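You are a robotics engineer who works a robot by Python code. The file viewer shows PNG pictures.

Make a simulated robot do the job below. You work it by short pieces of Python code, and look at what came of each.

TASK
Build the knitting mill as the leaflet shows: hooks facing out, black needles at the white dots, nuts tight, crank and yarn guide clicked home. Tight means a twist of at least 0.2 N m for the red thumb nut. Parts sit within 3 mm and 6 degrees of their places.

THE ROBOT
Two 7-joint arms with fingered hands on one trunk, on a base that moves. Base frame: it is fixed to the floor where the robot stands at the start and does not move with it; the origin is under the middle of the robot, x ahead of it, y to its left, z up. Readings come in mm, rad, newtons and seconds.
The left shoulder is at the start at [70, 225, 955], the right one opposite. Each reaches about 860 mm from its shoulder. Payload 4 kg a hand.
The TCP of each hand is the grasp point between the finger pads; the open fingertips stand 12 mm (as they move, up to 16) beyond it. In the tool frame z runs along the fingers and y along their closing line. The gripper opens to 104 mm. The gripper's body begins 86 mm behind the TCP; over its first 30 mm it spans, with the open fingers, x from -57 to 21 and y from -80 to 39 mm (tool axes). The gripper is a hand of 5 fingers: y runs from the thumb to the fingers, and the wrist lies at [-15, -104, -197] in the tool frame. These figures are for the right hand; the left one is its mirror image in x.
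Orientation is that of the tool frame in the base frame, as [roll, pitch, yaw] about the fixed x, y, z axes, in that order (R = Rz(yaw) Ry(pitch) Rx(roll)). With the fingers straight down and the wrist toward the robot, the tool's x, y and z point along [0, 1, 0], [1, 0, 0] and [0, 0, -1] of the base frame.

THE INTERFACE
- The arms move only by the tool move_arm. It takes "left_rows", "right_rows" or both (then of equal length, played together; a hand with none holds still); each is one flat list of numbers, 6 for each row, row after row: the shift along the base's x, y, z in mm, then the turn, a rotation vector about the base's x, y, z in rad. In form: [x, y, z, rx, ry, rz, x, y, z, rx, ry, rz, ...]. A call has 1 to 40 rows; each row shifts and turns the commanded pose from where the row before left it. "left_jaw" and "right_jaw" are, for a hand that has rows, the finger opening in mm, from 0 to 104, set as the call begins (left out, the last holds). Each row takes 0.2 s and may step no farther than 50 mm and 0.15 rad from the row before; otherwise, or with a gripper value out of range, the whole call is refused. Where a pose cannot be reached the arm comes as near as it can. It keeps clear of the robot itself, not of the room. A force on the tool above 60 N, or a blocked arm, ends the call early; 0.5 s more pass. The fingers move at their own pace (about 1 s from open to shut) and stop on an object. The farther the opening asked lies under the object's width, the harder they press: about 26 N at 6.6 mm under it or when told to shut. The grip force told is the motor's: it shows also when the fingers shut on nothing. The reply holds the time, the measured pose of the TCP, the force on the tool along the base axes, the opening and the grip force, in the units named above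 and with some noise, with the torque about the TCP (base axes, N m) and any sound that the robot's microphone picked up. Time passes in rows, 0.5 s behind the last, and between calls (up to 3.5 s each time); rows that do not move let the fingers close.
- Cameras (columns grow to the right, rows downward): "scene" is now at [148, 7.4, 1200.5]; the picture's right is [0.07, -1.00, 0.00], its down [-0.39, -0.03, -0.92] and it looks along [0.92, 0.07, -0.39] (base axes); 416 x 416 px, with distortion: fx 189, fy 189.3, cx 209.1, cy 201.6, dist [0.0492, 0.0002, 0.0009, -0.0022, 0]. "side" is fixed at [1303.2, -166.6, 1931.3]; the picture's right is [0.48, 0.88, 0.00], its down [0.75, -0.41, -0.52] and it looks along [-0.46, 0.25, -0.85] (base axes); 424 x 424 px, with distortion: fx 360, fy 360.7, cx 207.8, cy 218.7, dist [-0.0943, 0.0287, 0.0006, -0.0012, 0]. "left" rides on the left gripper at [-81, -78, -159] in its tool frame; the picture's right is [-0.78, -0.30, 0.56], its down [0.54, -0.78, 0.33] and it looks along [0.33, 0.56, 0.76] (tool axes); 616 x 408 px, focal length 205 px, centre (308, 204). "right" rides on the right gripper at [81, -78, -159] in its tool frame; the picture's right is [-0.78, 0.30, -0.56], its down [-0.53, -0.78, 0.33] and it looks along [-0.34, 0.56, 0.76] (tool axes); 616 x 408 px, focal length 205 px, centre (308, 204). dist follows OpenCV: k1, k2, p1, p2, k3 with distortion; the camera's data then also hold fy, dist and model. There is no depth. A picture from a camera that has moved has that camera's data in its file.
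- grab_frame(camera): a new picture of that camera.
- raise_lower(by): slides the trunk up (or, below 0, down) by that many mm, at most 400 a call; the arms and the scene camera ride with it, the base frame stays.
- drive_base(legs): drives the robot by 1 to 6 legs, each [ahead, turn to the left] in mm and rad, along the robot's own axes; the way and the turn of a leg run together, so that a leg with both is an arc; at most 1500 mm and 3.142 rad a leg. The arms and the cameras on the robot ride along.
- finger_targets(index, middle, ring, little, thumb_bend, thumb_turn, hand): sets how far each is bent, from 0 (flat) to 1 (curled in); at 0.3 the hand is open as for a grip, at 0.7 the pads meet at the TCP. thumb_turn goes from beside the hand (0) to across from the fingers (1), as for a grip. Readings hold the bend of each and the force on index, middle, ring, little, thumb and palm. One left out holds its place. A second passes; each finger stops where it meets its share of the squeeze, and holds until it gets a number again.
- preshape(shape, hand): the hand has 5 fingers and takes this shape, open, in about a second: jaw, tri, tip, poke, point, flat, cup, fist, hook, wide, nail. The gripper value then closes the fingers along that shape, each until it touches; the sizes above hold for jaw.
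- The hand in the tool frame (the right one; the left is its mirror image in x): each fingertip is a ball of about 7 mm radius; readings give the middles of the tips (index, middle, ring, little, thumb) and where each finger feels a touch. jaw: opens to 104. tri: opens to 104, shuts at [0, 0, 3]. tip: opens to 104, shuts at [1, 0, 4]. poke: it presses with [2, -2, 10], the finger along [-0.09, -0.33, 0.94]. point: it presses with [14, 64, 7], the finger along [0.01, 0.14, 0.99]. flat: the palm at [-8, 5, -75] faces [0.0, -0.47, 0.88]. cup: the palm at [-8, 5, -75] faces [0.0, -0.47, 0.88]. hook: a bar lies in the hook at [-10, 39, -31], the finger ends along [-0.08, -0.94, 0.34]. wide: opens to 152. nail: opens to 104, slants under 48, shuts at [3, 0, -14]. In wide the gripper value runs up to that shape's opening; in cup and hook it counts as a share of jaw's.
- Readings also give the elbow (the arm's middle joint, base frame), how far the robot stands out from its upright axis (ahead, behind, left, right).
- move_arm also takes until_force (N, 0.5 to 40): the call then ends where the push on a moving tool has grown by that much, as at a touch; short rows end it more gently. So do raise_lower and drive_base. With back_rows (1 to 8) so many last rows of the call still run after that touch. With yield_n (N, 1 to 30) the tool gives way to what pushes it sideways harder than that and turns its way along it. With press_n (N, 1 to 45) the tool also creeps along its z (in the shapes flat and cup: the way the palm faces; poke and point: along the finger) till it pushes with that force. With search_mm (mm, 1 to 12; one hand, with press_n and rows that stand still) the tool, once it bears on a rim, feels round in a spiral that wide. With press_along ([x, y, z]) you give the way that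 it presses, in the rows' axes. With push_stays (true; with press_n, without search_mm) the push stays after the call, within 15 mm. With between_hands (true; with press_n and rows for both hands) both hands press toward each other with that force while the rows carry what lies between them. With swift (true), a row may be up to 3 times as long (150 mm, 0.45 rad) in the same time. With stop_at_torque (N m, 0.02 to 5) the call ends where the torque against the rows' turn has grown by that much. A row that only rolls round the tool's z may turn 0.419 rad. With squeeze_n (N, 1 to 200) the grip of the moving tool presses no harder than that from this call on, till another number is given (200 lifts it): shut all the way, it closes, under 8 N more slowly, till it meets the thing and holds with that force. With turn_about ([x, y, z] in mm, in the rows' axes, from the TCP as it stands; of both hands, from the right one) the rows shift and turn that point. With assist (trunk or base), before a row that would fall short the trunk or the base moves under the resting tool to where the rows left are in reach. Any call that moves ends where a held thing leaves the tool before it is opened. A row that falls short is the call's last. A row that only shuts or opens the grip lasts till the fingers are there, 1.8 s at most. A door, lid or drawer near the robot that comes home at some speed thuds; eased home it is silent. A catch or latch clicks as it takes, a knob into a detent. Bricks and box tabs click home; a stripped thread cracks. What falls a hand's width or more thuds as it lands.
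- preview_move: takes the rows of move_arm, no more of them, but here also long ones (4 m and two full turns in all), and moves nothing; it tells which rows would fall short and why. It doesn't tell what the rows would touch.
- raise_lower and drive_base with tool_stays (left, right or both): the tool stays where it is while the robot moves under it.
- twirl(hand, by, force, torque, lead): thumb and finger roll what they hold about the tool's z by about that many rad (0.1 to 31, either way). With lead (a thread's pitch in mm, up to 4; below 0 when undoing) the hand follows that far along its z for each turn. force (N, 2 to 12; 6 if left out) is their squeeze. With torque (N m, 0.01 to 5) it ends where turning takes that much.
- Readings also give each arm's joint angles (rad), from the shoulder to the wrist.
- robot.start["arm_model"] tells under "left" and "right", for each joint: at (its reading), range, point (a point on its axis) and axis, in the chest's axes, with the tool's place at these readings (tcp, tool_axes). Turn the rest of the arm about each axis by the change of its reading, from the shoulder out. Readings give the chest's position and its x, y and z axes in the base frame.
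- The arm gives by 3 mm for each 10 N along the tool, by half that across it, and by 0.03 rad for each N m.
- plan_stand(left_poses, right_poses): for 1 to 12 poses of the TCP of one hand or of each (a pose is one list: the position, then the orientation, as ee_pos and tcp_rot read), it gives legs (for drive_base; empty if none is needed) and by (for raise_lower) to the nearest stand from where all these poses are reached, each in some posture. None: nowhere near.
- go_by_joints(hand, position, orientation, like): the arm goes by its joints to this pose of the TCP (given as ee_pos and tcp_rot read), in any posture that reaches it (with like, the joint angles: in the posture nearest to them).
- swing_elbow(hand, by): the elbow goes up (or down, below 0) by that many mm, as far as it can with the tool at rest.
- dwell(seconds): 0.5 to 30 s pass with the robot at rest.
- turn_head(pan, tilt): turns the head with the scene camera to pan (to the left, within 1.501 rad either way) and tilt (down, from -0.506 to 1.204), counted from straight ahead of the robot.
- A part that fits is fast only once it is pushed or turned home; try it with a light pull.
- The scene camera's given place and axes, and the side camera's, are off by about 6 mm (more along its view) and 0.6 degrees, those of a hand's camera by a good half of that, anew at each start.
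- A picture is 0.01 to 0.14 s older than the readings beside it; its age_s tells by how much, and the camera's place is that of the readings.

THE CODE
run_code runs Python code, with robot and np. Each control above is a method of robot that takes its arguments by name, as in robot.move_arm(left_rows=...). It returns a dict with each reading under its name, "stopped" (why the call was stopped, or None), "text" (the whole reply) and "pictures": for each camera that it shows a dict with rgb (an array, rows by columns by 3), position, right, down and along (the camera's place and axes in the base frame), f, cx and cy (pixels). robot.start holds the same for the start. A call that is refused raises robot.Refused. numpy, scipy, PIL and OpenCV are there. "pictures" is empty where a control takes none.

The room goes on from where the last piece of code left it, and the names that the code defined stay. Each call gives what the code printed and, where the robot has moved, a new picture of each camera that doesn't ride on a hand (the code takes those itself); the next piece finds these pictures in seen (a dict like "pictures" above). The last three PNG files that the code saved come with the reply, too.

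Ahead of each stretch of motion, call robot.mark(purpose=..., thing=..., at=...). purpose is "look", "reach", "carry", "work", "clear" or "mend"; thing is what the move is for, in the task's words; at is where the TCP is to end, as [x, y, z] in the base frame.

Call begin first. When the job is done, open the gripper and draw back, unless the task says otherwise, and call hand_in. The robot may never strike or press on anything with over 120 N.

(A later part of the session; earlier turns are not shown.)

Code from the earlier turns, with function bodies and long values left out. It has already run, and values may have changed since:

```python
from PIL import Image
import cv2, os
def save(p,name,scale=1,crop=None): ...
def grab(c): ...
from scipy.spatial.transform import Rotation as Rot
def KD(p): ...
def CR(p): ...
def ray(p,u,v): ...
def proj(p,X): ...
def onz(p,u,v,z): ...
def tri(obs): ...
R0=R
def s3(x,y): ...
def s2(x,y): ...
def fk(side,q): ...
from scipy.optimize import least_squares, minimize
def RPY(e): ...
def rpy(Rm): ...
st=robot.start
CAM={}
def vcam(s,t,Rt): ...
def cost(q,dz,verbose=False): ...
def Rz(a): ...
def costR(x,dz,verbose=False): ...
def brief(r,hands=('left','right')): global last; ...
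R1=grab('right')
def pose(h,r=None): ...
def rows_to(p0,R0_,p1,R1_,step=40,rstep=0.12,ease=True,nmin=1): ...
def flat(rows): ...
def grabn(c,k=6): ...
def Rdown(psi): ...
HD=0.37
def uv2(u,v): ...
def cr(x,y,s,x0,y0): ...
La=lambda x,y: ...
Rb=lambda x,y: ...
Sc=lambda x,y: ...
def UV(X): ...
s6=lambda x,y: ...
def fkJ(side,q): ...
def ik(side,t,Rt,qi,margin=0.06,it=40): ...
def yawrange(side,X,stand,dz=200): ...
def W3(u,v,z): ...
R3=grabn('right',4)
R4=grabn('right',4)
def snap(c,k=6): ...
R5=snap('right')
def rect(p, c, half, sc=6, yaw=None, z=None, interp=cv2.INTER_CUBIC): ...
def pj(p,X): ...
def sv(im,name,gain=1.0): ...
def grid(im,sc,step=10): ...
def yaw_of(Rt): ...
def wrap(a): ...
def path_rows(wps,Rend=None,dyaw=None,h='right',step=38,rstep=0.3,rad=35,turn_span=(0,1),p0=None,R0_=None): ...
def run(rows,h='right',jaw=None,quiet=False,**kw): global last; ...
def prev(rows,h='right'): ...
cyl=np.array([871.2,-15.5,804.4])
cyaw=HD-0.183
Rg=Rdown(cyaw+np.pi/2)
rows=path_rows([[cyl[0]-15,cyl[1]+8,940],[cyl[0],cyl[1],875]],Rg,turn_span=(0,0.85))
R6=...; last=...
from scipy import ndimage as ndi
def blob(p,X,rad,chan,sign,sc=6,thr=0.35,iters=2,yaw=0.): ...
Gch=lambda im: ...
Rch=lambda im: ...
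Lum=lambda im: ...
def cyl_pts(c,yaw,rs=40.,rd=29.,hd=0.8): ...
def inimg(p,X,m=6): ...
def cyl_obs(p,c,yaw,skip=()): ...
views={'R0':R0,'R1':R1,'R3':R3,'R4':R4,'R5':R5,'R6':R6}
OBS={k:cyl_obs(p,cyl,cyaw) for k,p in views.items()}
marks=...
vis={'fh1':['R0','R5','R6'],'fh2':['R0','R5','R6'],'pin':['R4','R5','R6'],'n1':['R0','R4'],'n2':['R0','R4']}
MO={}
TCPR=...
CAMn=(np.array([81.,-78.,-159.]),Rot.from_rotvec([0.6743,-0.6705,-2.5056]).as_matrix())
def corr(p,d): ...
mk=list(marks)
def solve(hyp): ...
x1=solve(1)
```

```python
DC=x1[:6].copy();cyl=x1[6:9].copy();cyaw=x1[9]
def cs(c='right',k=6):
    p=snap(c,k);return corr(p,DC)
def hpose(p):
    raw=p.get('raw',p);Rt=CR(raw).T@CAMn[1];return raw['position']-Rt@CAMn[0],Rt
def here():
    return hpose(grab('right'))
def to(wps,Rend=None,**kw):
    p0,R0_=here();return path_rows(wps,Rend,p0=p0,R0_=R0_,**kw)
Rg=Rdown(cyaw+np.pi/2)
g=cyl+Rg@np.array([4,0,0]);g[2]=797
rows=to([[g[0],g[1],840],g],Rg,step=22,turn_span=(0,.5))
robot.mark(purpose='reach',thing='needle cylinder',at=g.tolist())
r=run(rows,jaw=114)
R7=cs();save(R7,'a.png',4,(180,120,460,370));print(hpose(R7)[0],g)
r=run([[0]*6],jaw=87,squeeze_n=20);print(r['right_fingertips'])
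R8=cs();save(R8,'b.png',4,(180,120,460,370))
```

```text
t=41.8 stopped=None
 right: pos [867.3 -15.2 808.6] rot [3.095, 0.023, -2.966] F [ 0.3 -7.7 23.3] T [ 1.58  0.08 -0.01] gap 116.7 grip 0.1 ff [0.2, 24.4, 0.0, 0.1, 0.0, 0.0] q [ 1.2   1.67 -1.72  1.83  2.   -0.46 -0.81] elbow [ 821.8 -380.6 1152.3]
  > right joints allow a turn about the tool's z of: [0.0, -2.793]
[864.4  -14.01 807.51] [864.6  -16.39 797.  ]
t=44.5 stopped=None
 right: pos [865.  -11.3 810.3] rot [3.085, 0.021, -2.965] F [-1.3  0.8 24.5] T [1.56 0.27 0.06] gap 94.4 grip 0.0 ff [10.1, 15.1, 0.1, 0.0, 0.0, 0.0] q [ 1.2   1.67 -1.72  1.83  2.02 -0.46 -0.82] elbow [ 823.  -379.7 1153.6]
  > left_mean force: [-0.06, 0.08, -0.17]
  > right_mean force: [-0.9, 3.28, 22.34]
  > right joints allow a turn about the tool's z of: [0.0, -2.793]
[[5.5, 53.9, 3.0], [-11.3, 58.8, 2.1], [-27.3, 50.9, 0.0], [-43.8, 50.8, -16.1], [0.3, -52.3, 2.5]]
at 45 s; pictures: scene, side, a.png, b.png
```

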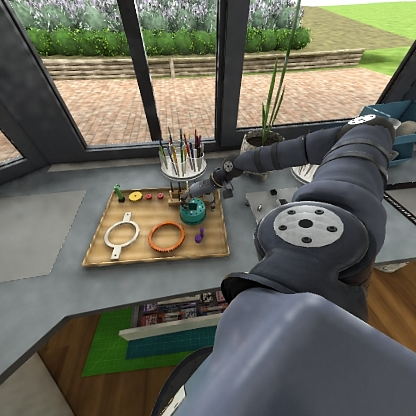

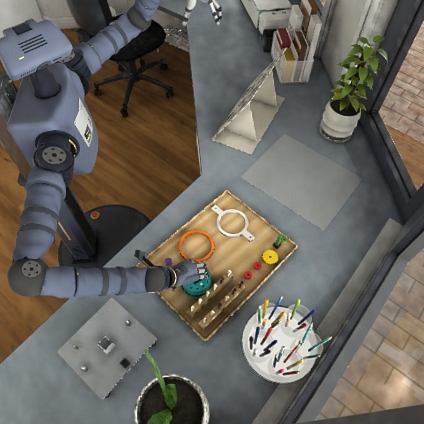

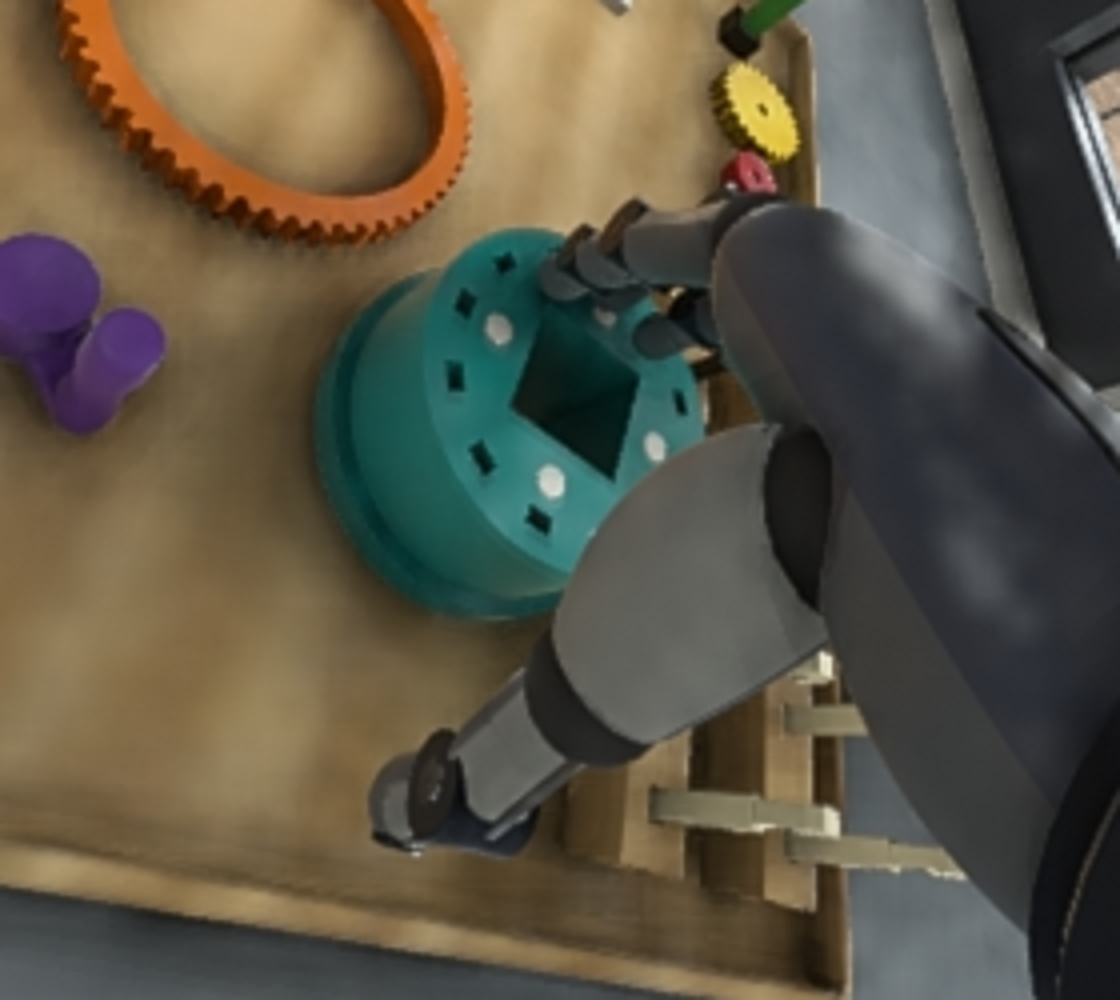

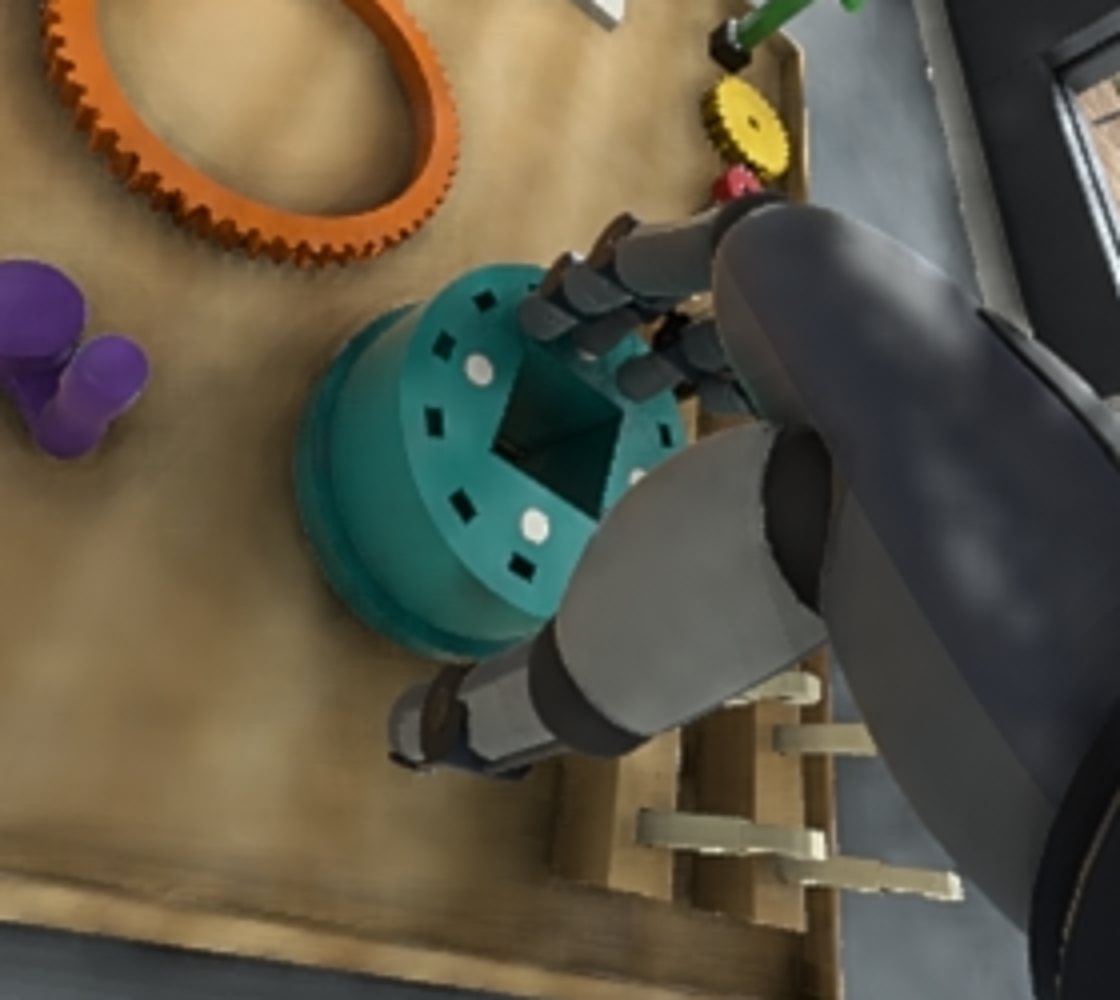

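```python
ims=[grid(rect(p,cyl,100,3.5)*1.3,3.5) for p in (corr(R6,DC),R7,R8,seen['scene'])]
sv(np.vstack([np.hstack(ims[:2]),np.hstack(ims[2:])]),'a.png')
print(np.array(rows))
save(seen['side'],'b.png',10,(140,215,260,345))
```

```text
[[ -1.7   -0.39  -9.81  -0.    -0.    -0.  ]
 [ -3.09  -0.7  -19.67  -0.    -0.    -0.  ]
 [ -1.42  -0.32 -19.87  -0.    -0.    -0.  ]
 [ -0.07  -0.01 -19.93   0.     0.     0.  ]
 [  0.     0.    -9.96   0.     0.     0.  ]]
at 45 s; pictures: a.png, b.png
```

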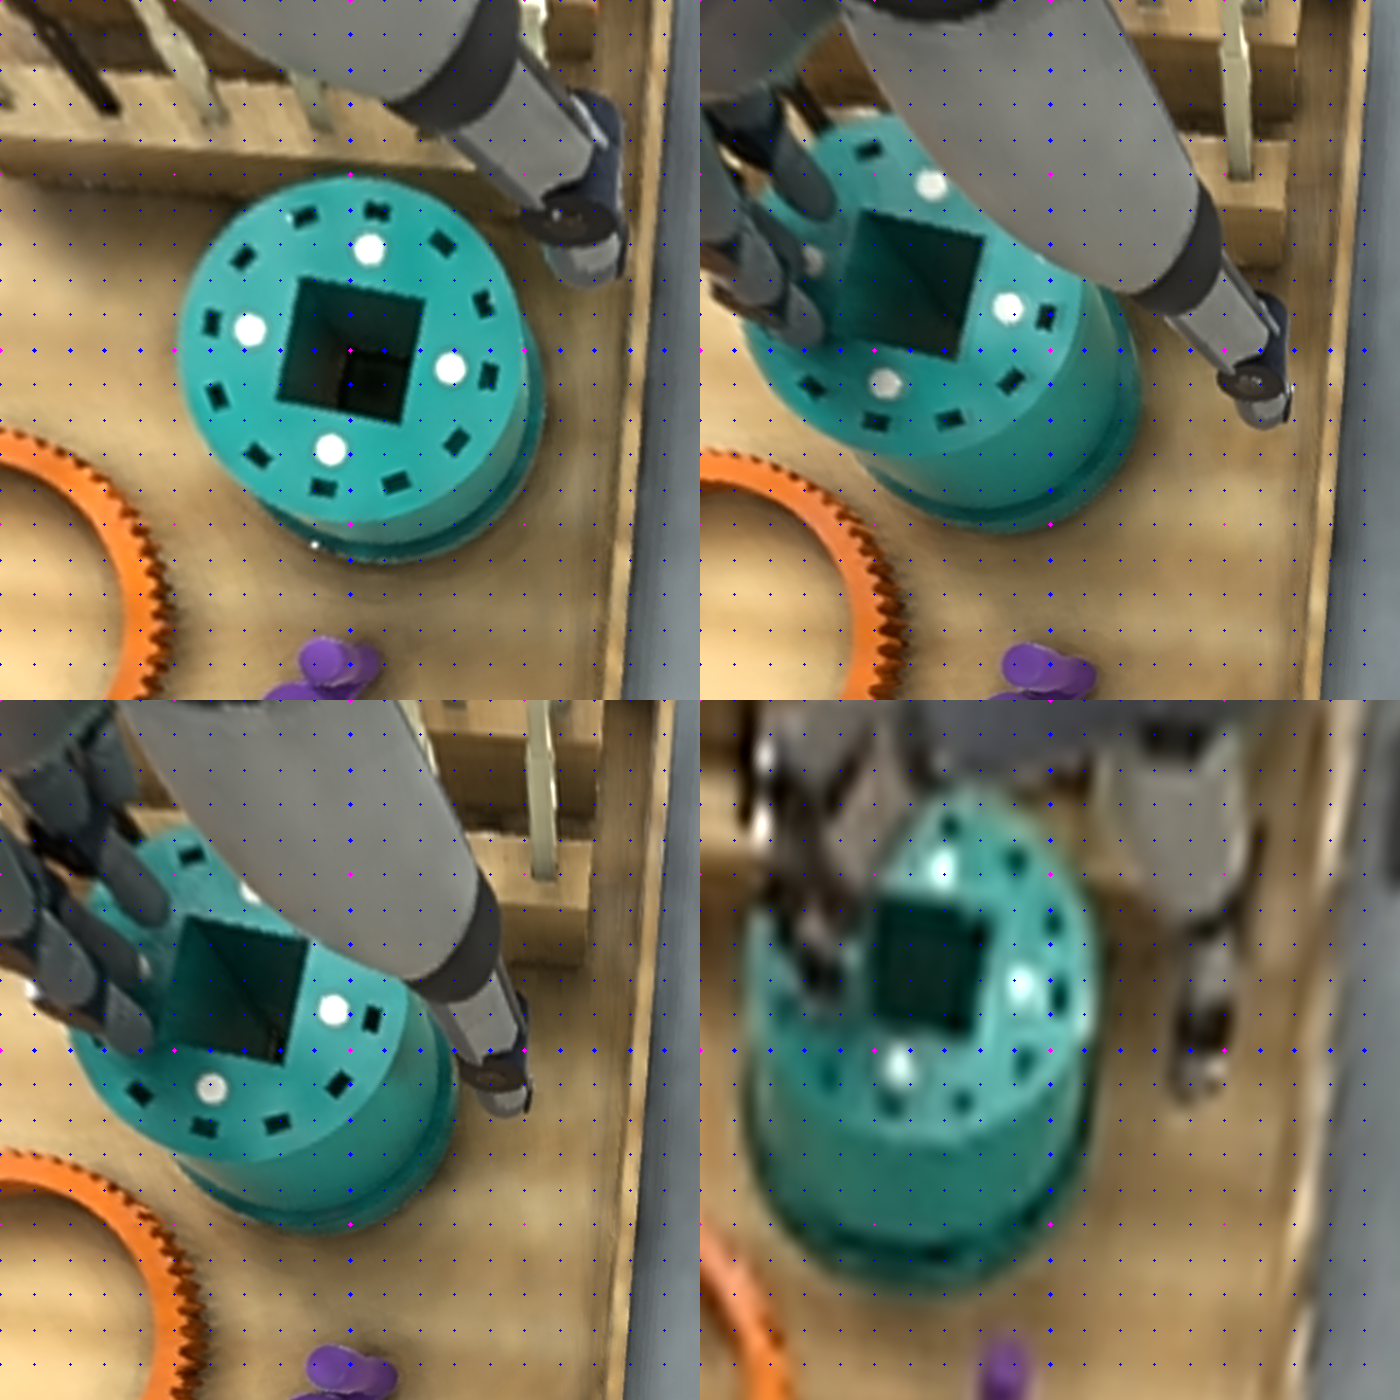

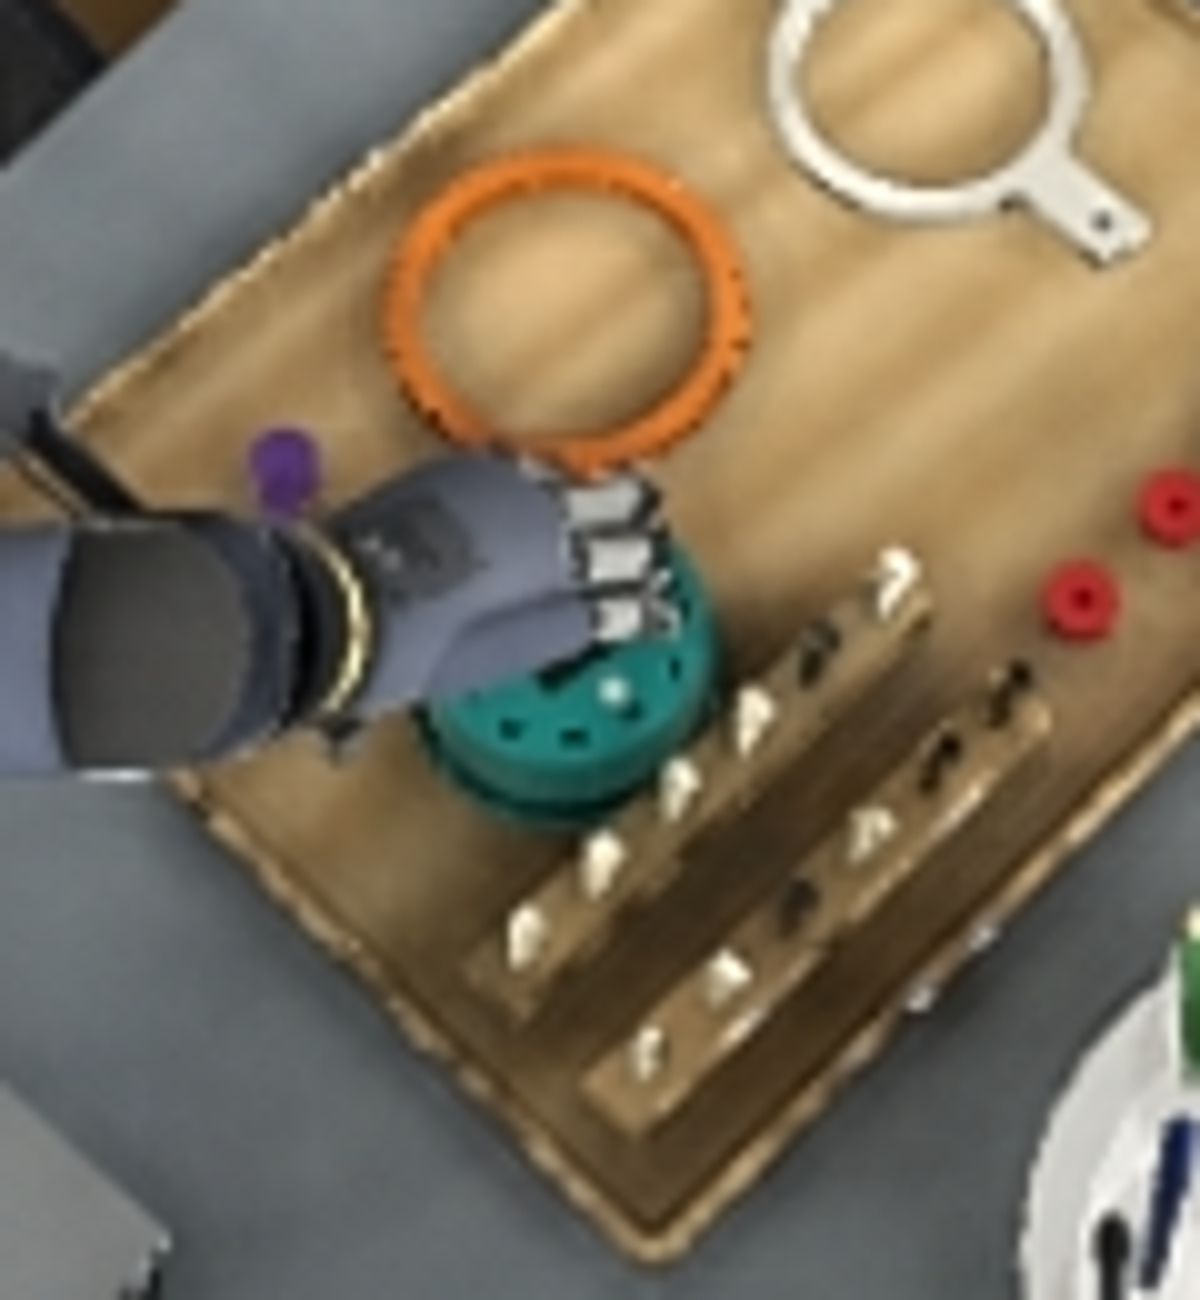

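```python
c2=cyl+np.append(uv2(18.5,38),0)
robot.mark(purpose='mend',thing='needle cylinder',at=[c2[0],c2[1],835])
r=run([[0,0,14,0,0,0],[0,0,14,0,0,0]],quiet=True)
Rg=Rdown(HD+np.radians(103))
g=c2+Rg@np.array([4,0,0]);g[2]=836
r=run(to([g],Rg,step=20),jaw=116)
R9=cs();sv(grid(rect(R9,c2,100,5)*1.3,5),'a.png');save(R9,'r.png',2)
def fit_cyl(p,c,yaw,skip=(),free_z=False,vb=True):
    c=np.array(c,float)
    for it in range(2):
        ob=cyl_obs(p,c,yaw,skip)
        def f(x):
            Pn=cyl_pts([x[0],x[1],x[3] if free_z else c[2]],x[2],40.05,29.05,0.4)
            return np.concatenate([pj(p,Pn[k])[0]-uv for k,uv in ob.items()]+[[(x[3]-c[2])*1e-3]])
        o=least_squares(f,[c[0],c[1],yaw,c[2]],loss='soft_l1',f_scale=0.25)
        c=np.array([o.x[0],o.x[1],o.x[3] if free_z else c[2]]);yaw=o.x[2]
    if vb: print('cyl',c,'UV',UV(c),'yaw',np.degrees(yaw-HD).round(2),'n',len(ob),'med res',np.median(abs(o.fun)).round(2),'max',abs(o.fun).max().round(2))
    return c,yaw
c2,y2=fit_cyl(R9,c2,cyaw-0.035)
```

```text
t=47.2 stopped=None
 right: pos [872.5  25.7 836.4] rot [-3.14, -0.001, -2.544] F [ 0.  -0.8 -0.5] T [0.05 0.02 0.  ] gap 117.1 grip 0.0 ff [0.0, 0.0, 0.1, 0.1, 0.0, 0.0] q [ 1.26  1.49 -1.59  1.6   2.17 -0.9  -1.2 ] elbow [ 842.8 -326.8 1135.4]
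  > right joints allow a turn about the tool's z of: [0.698, -2.269]
cyl [873.37  20.46 805.2 ] UV [ 821.66 -296.75  805.2 ] yaw -12.04 n 16 med res 0.06 max 1.25
at 47 s; pictures: scene, side, a.png, r.png
```

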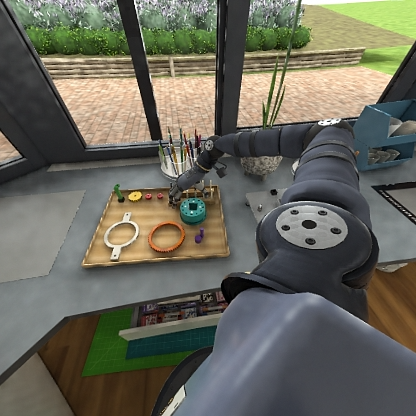

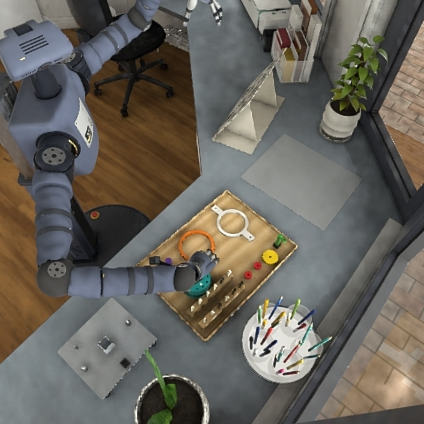

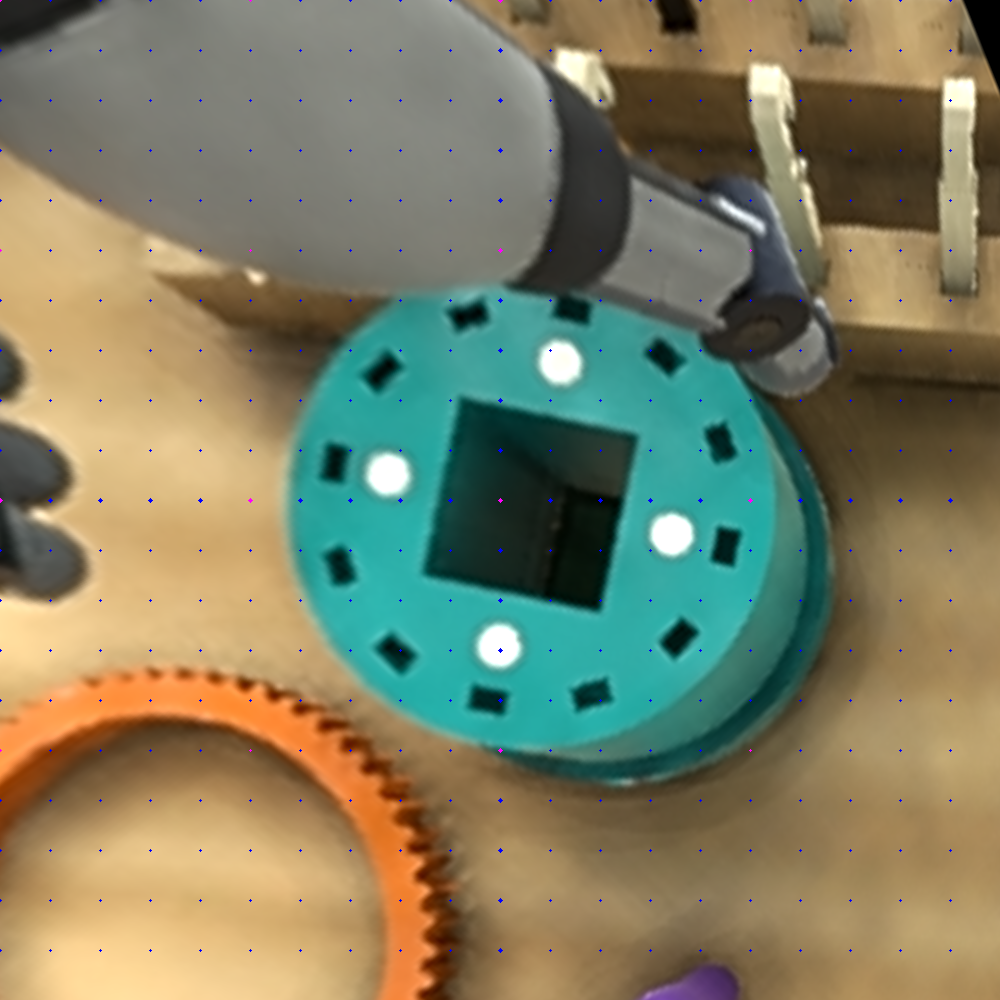

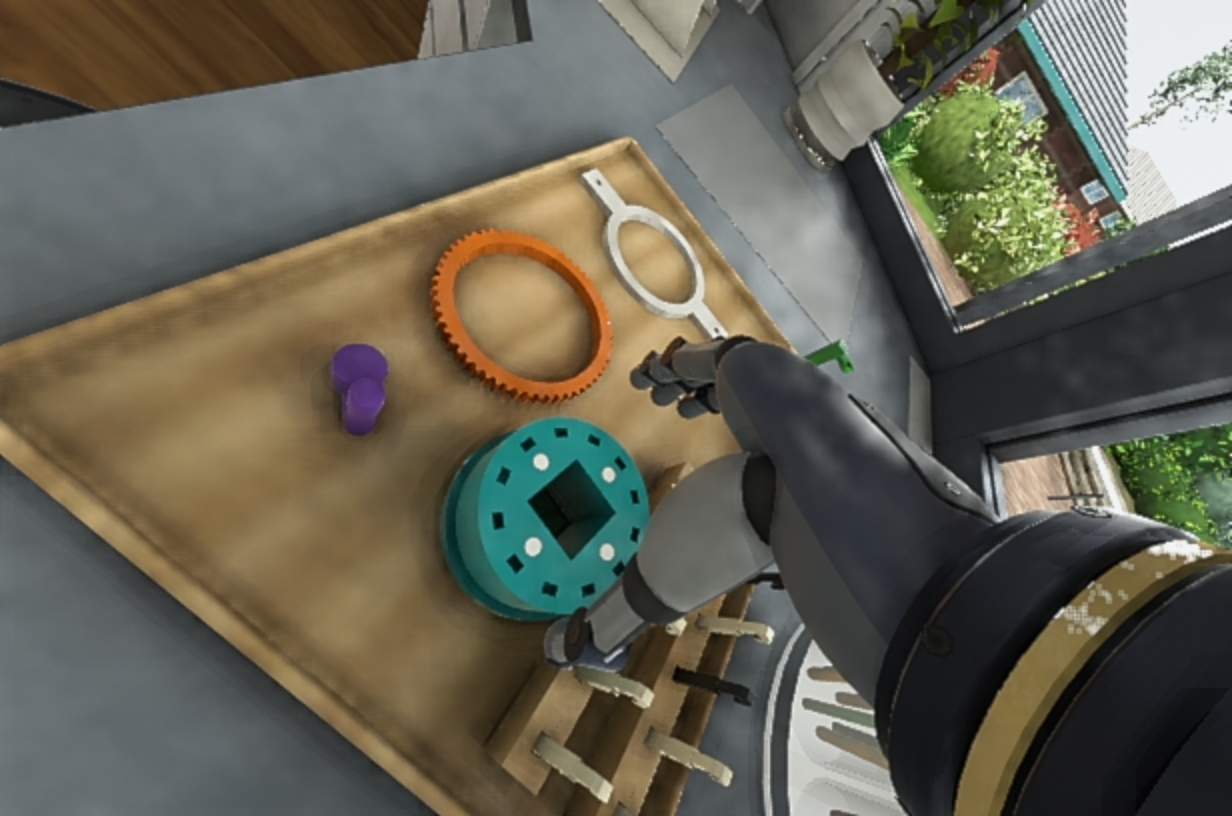

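```python
g=c2+Rg@np.array([4,0,0]);g[2]=797
robot.mark(purpose='reach',thing='needle cylinder',at=g.tolist())
r=run(to([[g[0],g[1],822],g],Rg,step=12,rad=10),until_force=5)
R10=cs();print(hpose(R10)[0],g)
c3,y3=fit_cyl(R10,c2,y2,skip=(0,11,10,1,12))
if not r['stopped'] and np.linalg.norm(c3-c2)<3:
    r=run([[0]*6],jaw=87,squeeze_n=20);print(r['right_fingertips'])
R11=cs();save(R11,'b.png',4,(180,120,460,370))
```

```text
t=49.3 stopped=None
 right: pos [870.   19.6 795.3] rot [-3.138, -0.001, -2.547] F [-0.2  0.1 -0.3] T [-0.02 -0.04  0.01] gap 117.1 grip 0.1 ff [0.1, 0.0, 0.0, 0.0, 0.0, 0.0] q [ 1.23  1.46 -1.7   1.57  2.24 -0.8  -1.3 ] elbow [ 846.3 -318.3 1135.2]
  > right joints allow a turn about the tool's z of: [0.524, -2.269]
[869.73  19.01 796.89] [870.06  18.21 797.  ]
cyl [873.86  22.12 805.2 ] UV [ 822.73 -295.38  805.2 ] yaw -11.93 n 11 med res 0.16 max 1.06
t=50.6 stopped=None
 right: pos [869.7  19.2 797.6] rot [-3.141, -0.001, -2.544] F [-1.1  1.   1.8] T [0.04 0.06 0.01] gap 93.7 grip 19.4 ff [14.9, 6.3, 1.5, 0.0, 21.1, 0.1] q [ 1.24  1.46 -1.7   1.57  2.24 -0.8  -1.3 ] elbow [ 846.3 -318.3 1135.2]
  > left_mean force: [0.13, -0.03, 0.09]
  > right_mean force: [0.21, -0.02, 1.12]
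  > right joints allow a turn about the tool's z of: [0.524, -2.269]
[[6.2, 56.6, 3.7], [-10.6, 55.5, 3.7], [-28.2, 50.9, 0.2], [-42.0, 49.9, -14.5], [0.2, -52.9, 2.9]]
at 51 s; pictures: scene, side, b.png
```

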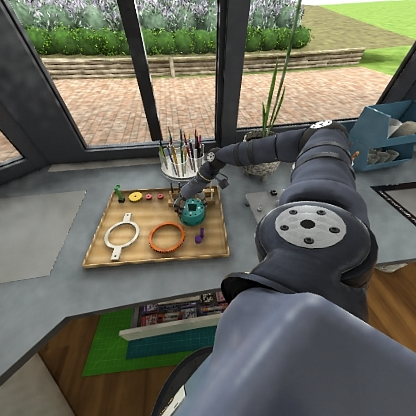

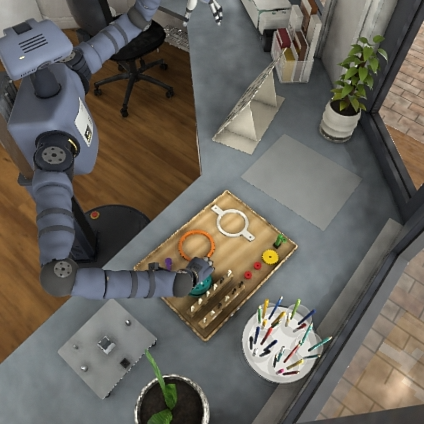

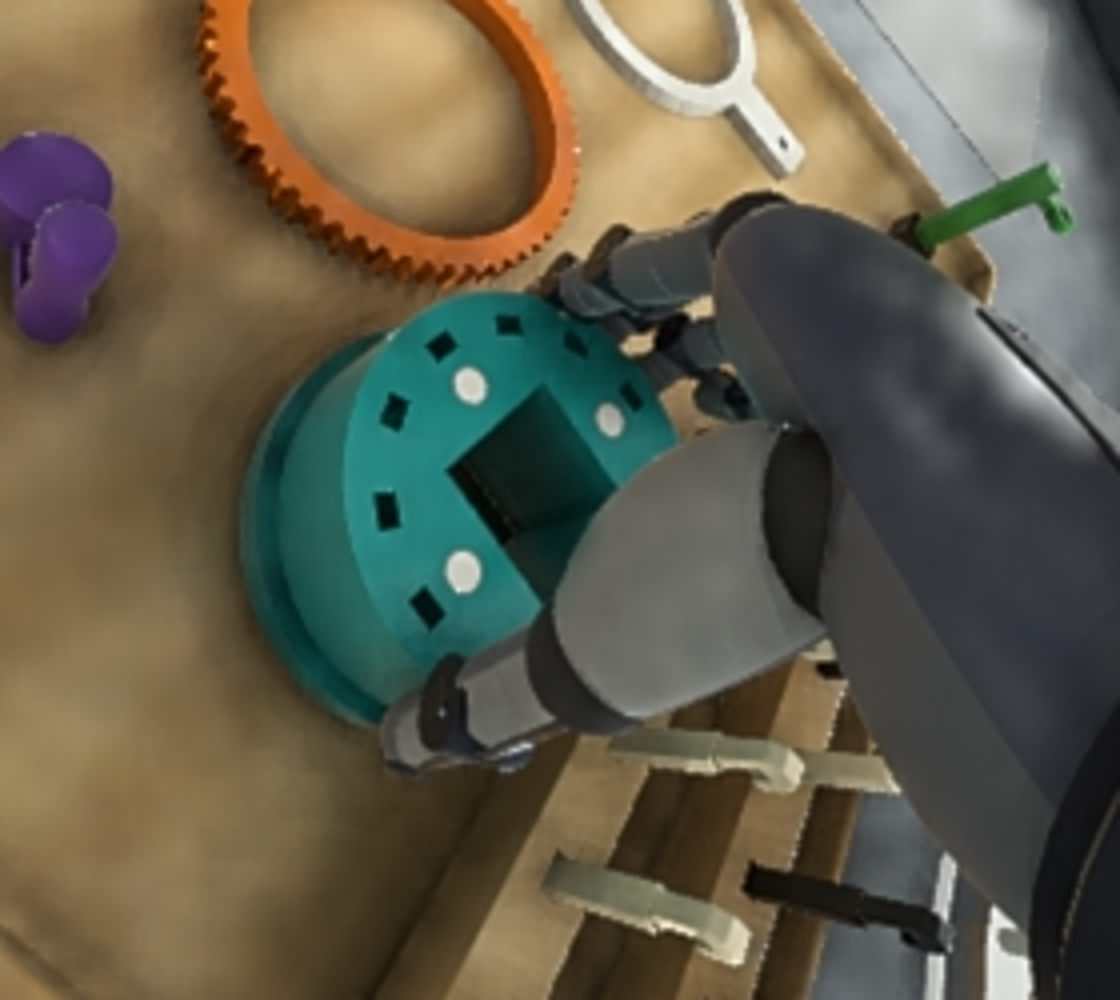

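```python
mill=W3(763.5,-637,805);myaw=HD+np.radians(0.8)
def in_hand(p,X):
    t,Rt=hpose(p);return Rt.T@(np.array(X)-t)
c3,y3=fit_cyl(R11,c3,y3,skip=(0,11,10,9,1,12))
print('in hand',in_hand(R11,c3),np.degrees(y3-yaw_of(hpose(R11)[1])))
dy=myaw-y3;Rm=Rz(dy)@hpose(R11)[1]
t=hpose(R11)[0]
w2=W3(772,-535,915)
rows=to([[t[0]-2,t[1]-1,905],w2],Rm,turn_span=(0.35,1),rad=45)
if prev(rows):
    robot.mark(purpose='carry',thing='needle cylinder',at=[mill[0],mill[1],847])
    r=run(rows)
    R12=cs();save(R12,'r.png',2);sv(grid(rect(R12,mill,125,5)*1.5,5),'a.png')
```

```text
cyl [871.58  24.49 805.2 ] UV [ 821.46 -292.35  805.2 ] yaw -12.22 n 9 med res 0.13 max 0.37
in hand [-5.2   3.1  -7.37] -115.16807369164428
10 rows: every row is in reach
t=53.1 stopped=None
 right: pos [ 914.1 -219.4  911.5] rot [3.14, 0.006, -2.317] F [-0.9  0.5 -3.3] T [-0.05 -0.01 -0.01] gap 97.0 grip 19.8 ff [15.2, 5.4, 1.9, 0.0, 21.6, 0.0] q [ 1.43  2.   -1.63  1.57  2.28 -1.47 -1.76] elbow [ 759.2 -470.2 1167.1]
  > right joints allow a turn about the tool's z of: [1.396, -1.745]
at 53 s; pictures: scene, side, r.png, a.png
```

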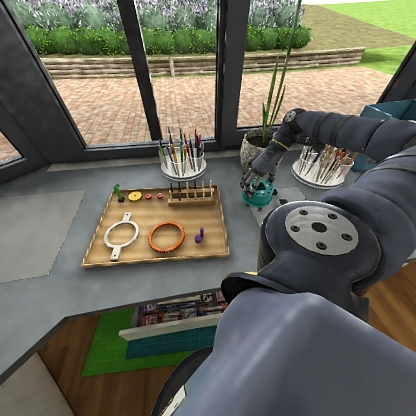

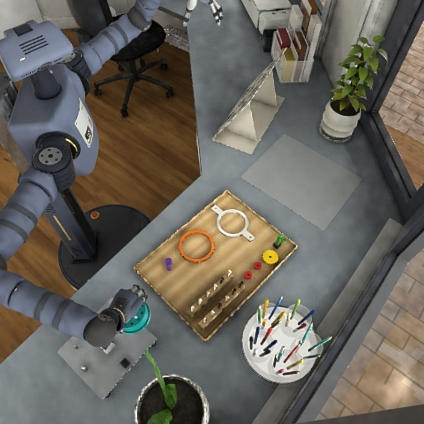

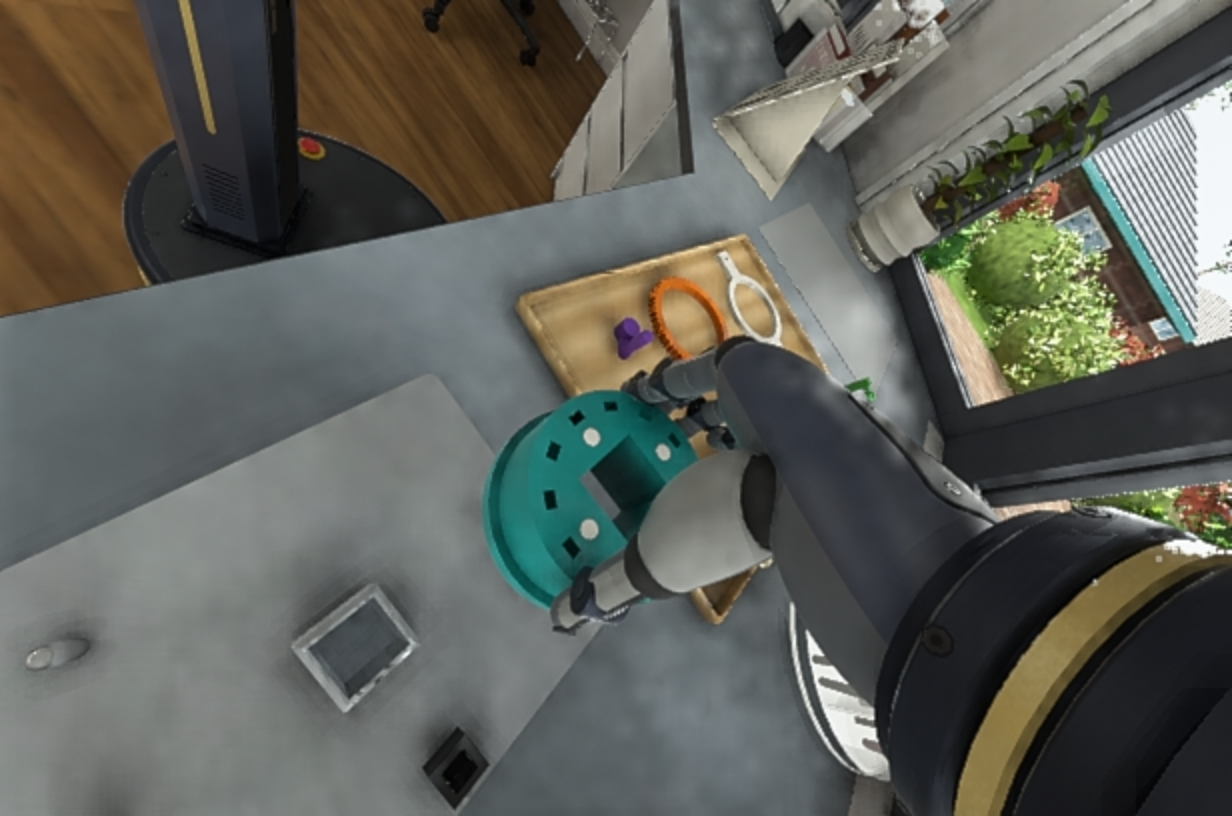

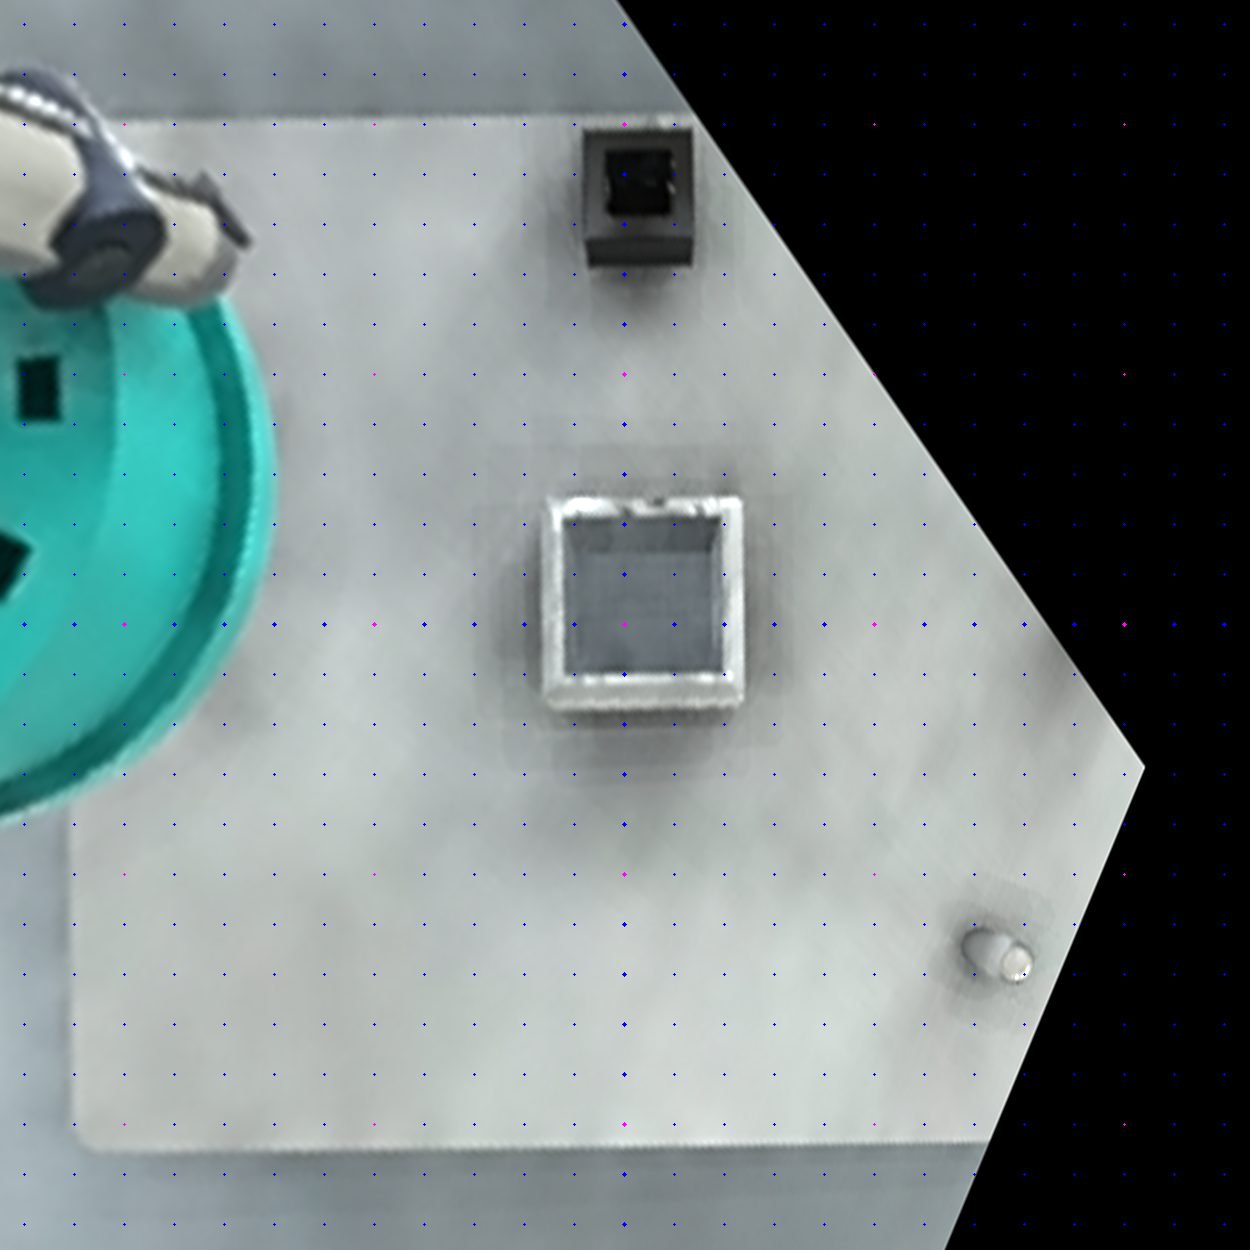

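```python
def edges(p,Xs,Ns,rng_mm=3,chan=Lum,sign=0,minc=3):
    """Xs: 3D points on an edge, Ns: 3D directions across it; returns index, measured pixel, pixel normal"""
    g=chan(p['f32'] if 'f32' in p else p['rgb'].astype(np.float32)).astype(np.float32);H_,W_=g.shape
    uv=pj(p,Xs);out=[]
    Ts=np.cross(Ns,[0,0,1.]) if Ns.shape[1]==3 else None
    t=pj(p,Xs+0.5*Ts)-uv;t/=np.linalg.norm(t,axis=1)[:,None];nn=pj(p,Xs+Ns)-uv
    n2=np.column_stack([-t[:,1],t[:,0]]);s=np.sum(n2*nn,1);n2*=np.sign(s)[:,None];s=abs(s)
    for i in range(len(Xs)):
        if not(4<uv[i,0]<W_-5 and 4<uv[i,1]<H_-5): continue
        Rr=max(1.5,rng_mm*s[i]);a=np.arange(-Rr-1,Rr+1.01,0.2)
        pr=0
        for o in (-1,-.5,0,.5,1):
            q=uv[i]+a[:,None]*n2[i]+o*t[i];pr=pr+ndi.map_coordinates(g,[q[:,1],q[:,0]],order=1,mode='nearest')/5
        d=ndi.gaussian_filter1d(pr,2.5,order=1)/0.2
        d=abs(d) if sign==0 else d*sign
        k=5+np.argmax(d[5:-5])
        if d[k]<minc or k in (5,len(d)-6): continue
        off=0.5*(d[k-1]-d[k+1])/(d[k-1]-2*d[k]+d[k+1])
        out.append((i,uv[i]+(a[k]+0.2*off)*n2[i],n2[i]))
    return out
def square(c,yaw,ha,hb,k=8,f=0.8):
    ea=np.array([np.cos(yaw),np.sin(yaw),0]);eb=np.array([-np.sin(yaw),np.cos(yaw),0]);X=[];N=[]
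    for nrm,h1,tn,h2 in ((ea,ha,eb,hb),(eb,hb,ea,ha),(-ea,ha,eb,hb),(-eb,hb,ea,ha)):
        for s in np.linspace(-f,f,k): X.append(np.array(c)+nrm*h1+tn*h2*s);N.append(nrm)
    return np.array(X),np.array(N)
def circle(c,r,k=60,a0=0,a1=2*np.pi):
    a=np.linspace(a0,a1,k,endpoint=False);N=np.column_stack([np.cos(a),np.sin(a),0*a]);return np.array(c)+r*N,N
def efit(ps,model,x0,rngs=(4,2,1.5),chan=Lum,sign=0,free=None,prior=None,minc=3,vb=True,sel=None):
    x=np.array(x0,float);free=list(range(len(x))) if free is None else free
    for rg in rngs:
        Xs,Ns=model(x);ob=[edges(p,Xs,Ns,rg,chan,sign,minc) for p in ps]
        if sel: ob=[[e for e in o if sel(j,e[0],e[1])] for j,o in enumerate(ob)]
        I=[np.array([e[0] for e in o],int) for o in ob];U=[np.array([e[1] for e in o]) for o in ob];Nn=[np.array([e[2] for e in o]) for o in ob]
        def f(z):
            y=x.copy();y[free]=z;Xs,_=model(y)
            res=[np.sum((pj(p,Xs[i])-u)*n_,1) for p,i,u,n_ in zip(ps,I,U,Nn) if len(i)]
            if prior: res.append(prior(y))
            return np.concatenate(res)
        o=least_squares(f,x[free],loss='cauchy',f_scale=max(0.2,rg*0.12),x_scale='jac');x[free]=o.x
    if vb: print('  n',[len(i) for i in I],'med',np.median(abs(o.fun)).round(2),'inl',(abs(o.fun)<0.5).sum())
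    return x
R4c=corr(R4,DC)
plate=efit([R4c,R12],lambda x:square(x[:3],x[3],x[4],x[5],24,0.9),[*W3(762.5,-639,805),HD+0.012,103,114],sign=-1,minc=2)
print('plate',UV(plate[:3]),np.degrees(plate[3]-HD),plate[4:])
pl12=efit([R12],lambda x:square(x[:3],x[3],x[4],x[5],24,0.9),plate,sign=-1,minc=2,free=[0,1,3,4]);print('plate12',UV(pl12[:3]),np.degrees(pl12[3]-HD),pl12[4:])
post=efit([R4c,R12],lambda x:square(x[:3],x[3],x[4],x[4],8,0.7),[*W3(763,-640,837),HD+0.012,14],sign=1,rngs=(2.5,1.5,1.5))
print('post',UV(post[:3]),np.degrees(post[3]-HD),post[4:])
def draw(p,curves,name,crop,s=5,gain=1.3):
    im=Image.fromarray(np.clip(p['rgb']*gain,0,255).astype(np.uint8)).crop(crop);im=np.array(im.resize((im.width*s,im.height*s),Image.BICUBIC))
    for X in curves:
        for u,v in pj(p,X): cv2.circle(im,(int(round((u-crop[0]+.5)*s-.5)),int(round((v-crop[1]+.5)*s-.5))),1,(255,0,0),-1)
    if name: Image.fromarray(im).save(name)
    return im
draw(R12,[square(post[:3],post[3],post[4],post[4],10,1)[0],square(post[:3],post[3],17,17,10,1)[0],square([*post[:2],plate[2]],post[3],17,17,10,1)[0]],'a.png',(130,275,230,370),10)
```

```text
n [87, 33] med 0.12 inl 111
plate [ 761.85 -637.8   809.74] 0.7180428661829136 [101.38 113.98]
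  n [43] med 0.05 inl 40
plate12 [ 761.84 -641.46  809.74] 0.6705190479852801 [101.32 113.98]
  n [29, 32] med 0.17 inl 47
post [ 765.77 -640.84  832.26] 0.4395603576707442 [14.31]
at 53 s; pictures: a.png
```

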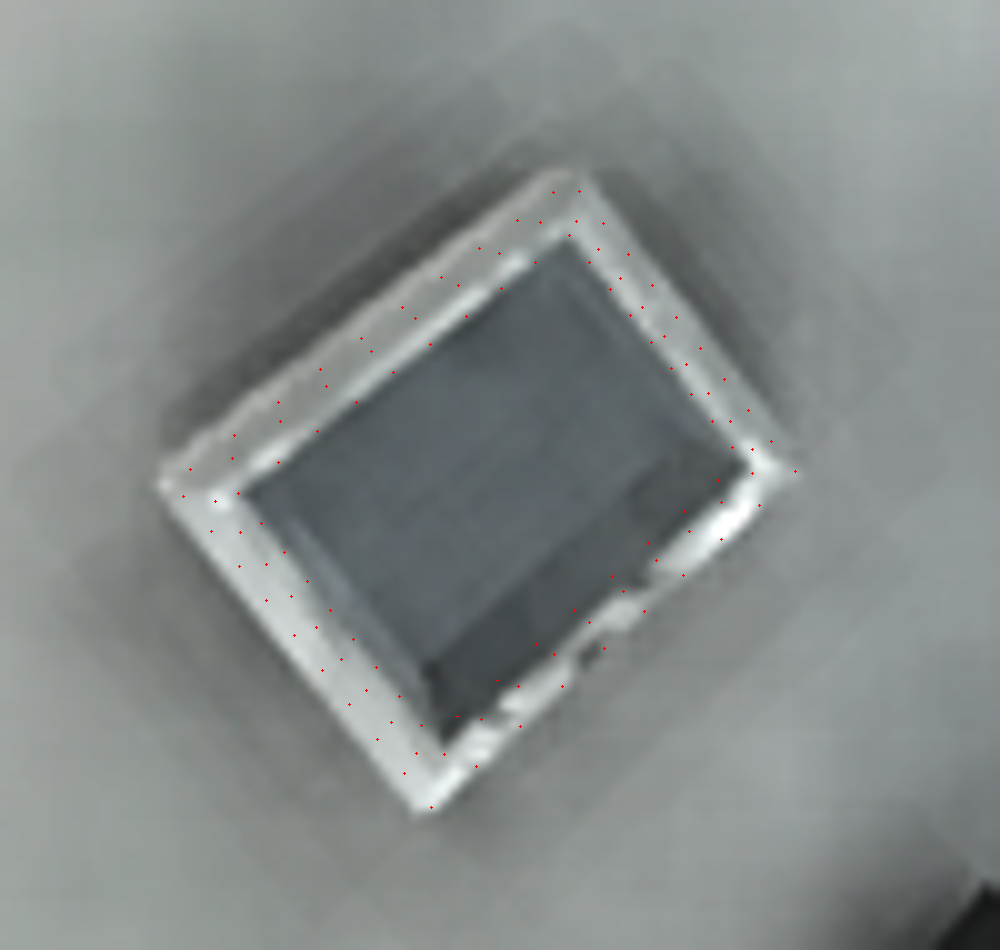

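```python
def crop_pair(ps,crop,s=5,name='a.png',gain=1.3):
    ims=[np.array(Image.fromarray(np.clip(p['rgb']*gain,0,255).astype(np.uint8)).crop(crop).resize(((crop[2]-crop[0])*s,(crop[3]-crop[1])*s),Image.BICUBIC)) for p in ps]
    Image.fromarray(np.hstack(ims)).save(name)
crop_pair([R11,R12],(230,180,370,320))
t11,Rt11=hpose(R11);t12,Rt12=hpose(R12)
cih=in_hand(R11,c3);c12=t12+Rt12@cih;y12=y3+wrap(yaw_of(Rt12)-yaw_of(Rt11))
o11=cyl_obs(R11,c3,y3,(0,11,10,9,1,12));o12=cyl_obs(R12,c12,y12,(0,11,10,9,1,12))
print({k:(o12[k]-o11[k]).round(2).tolist() for k in o11 if k in o12})
def fit6(p,ob,c,yaw):
    def f(x):
        Pn=(cyl_pts([0,0,0],0,40.05,29.05,0.4))@(Rot.from_rotvec([x[3],x[4],0]).as_matrix()@Rz(x[5])).T+x[:3]
        return np.concatenate([pj(p,Pn[k])[0]-uv for k,uv in ob.items()])
    o=least_squares(f,[*c,0,0,yaw],loss='soft_l1',f_scale=.2);print(o.x[:3],'in hand',in_hand(p,o.x[:3]),np.degrees(o.x[3:]-[0,0,HD]),o.fun.std())
    return o.x
a=fit6(R11,o11,c3,y3);b=fit6(R12,o12,c12,y12)
print(Rt11[:,2]*57.3,Rt12[:,2]*57.3,t12)
```

```text
{3: [-0.68, 0.98], 5: [-1.83, 1.89], 6: [-1.88, 2.45], 7: [-1.89, 2.74], 8: [-1.61, 2.07], 13: [-0.77, 0.91], 14: [-1.71, 2.14], 15: [-1.1, 1.61]}
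[871.54  23.8  806.11] in hand [-4.78  2.56 -8.28] [ -0.03   0.36 -12.13] 0.17149620598300386
[ 915.95 -215.33  919.66] in hand [-5.43  1.89 -6.24] [ 2.26 -1.9   1.17] 0.11050705616173918
[ -0.12  -0.01 -57.3 ] [  0.06   0.25 -57.3 ] [ 913.66 -220.56  913.4 ]
at 53 s; pictures: a.png
```

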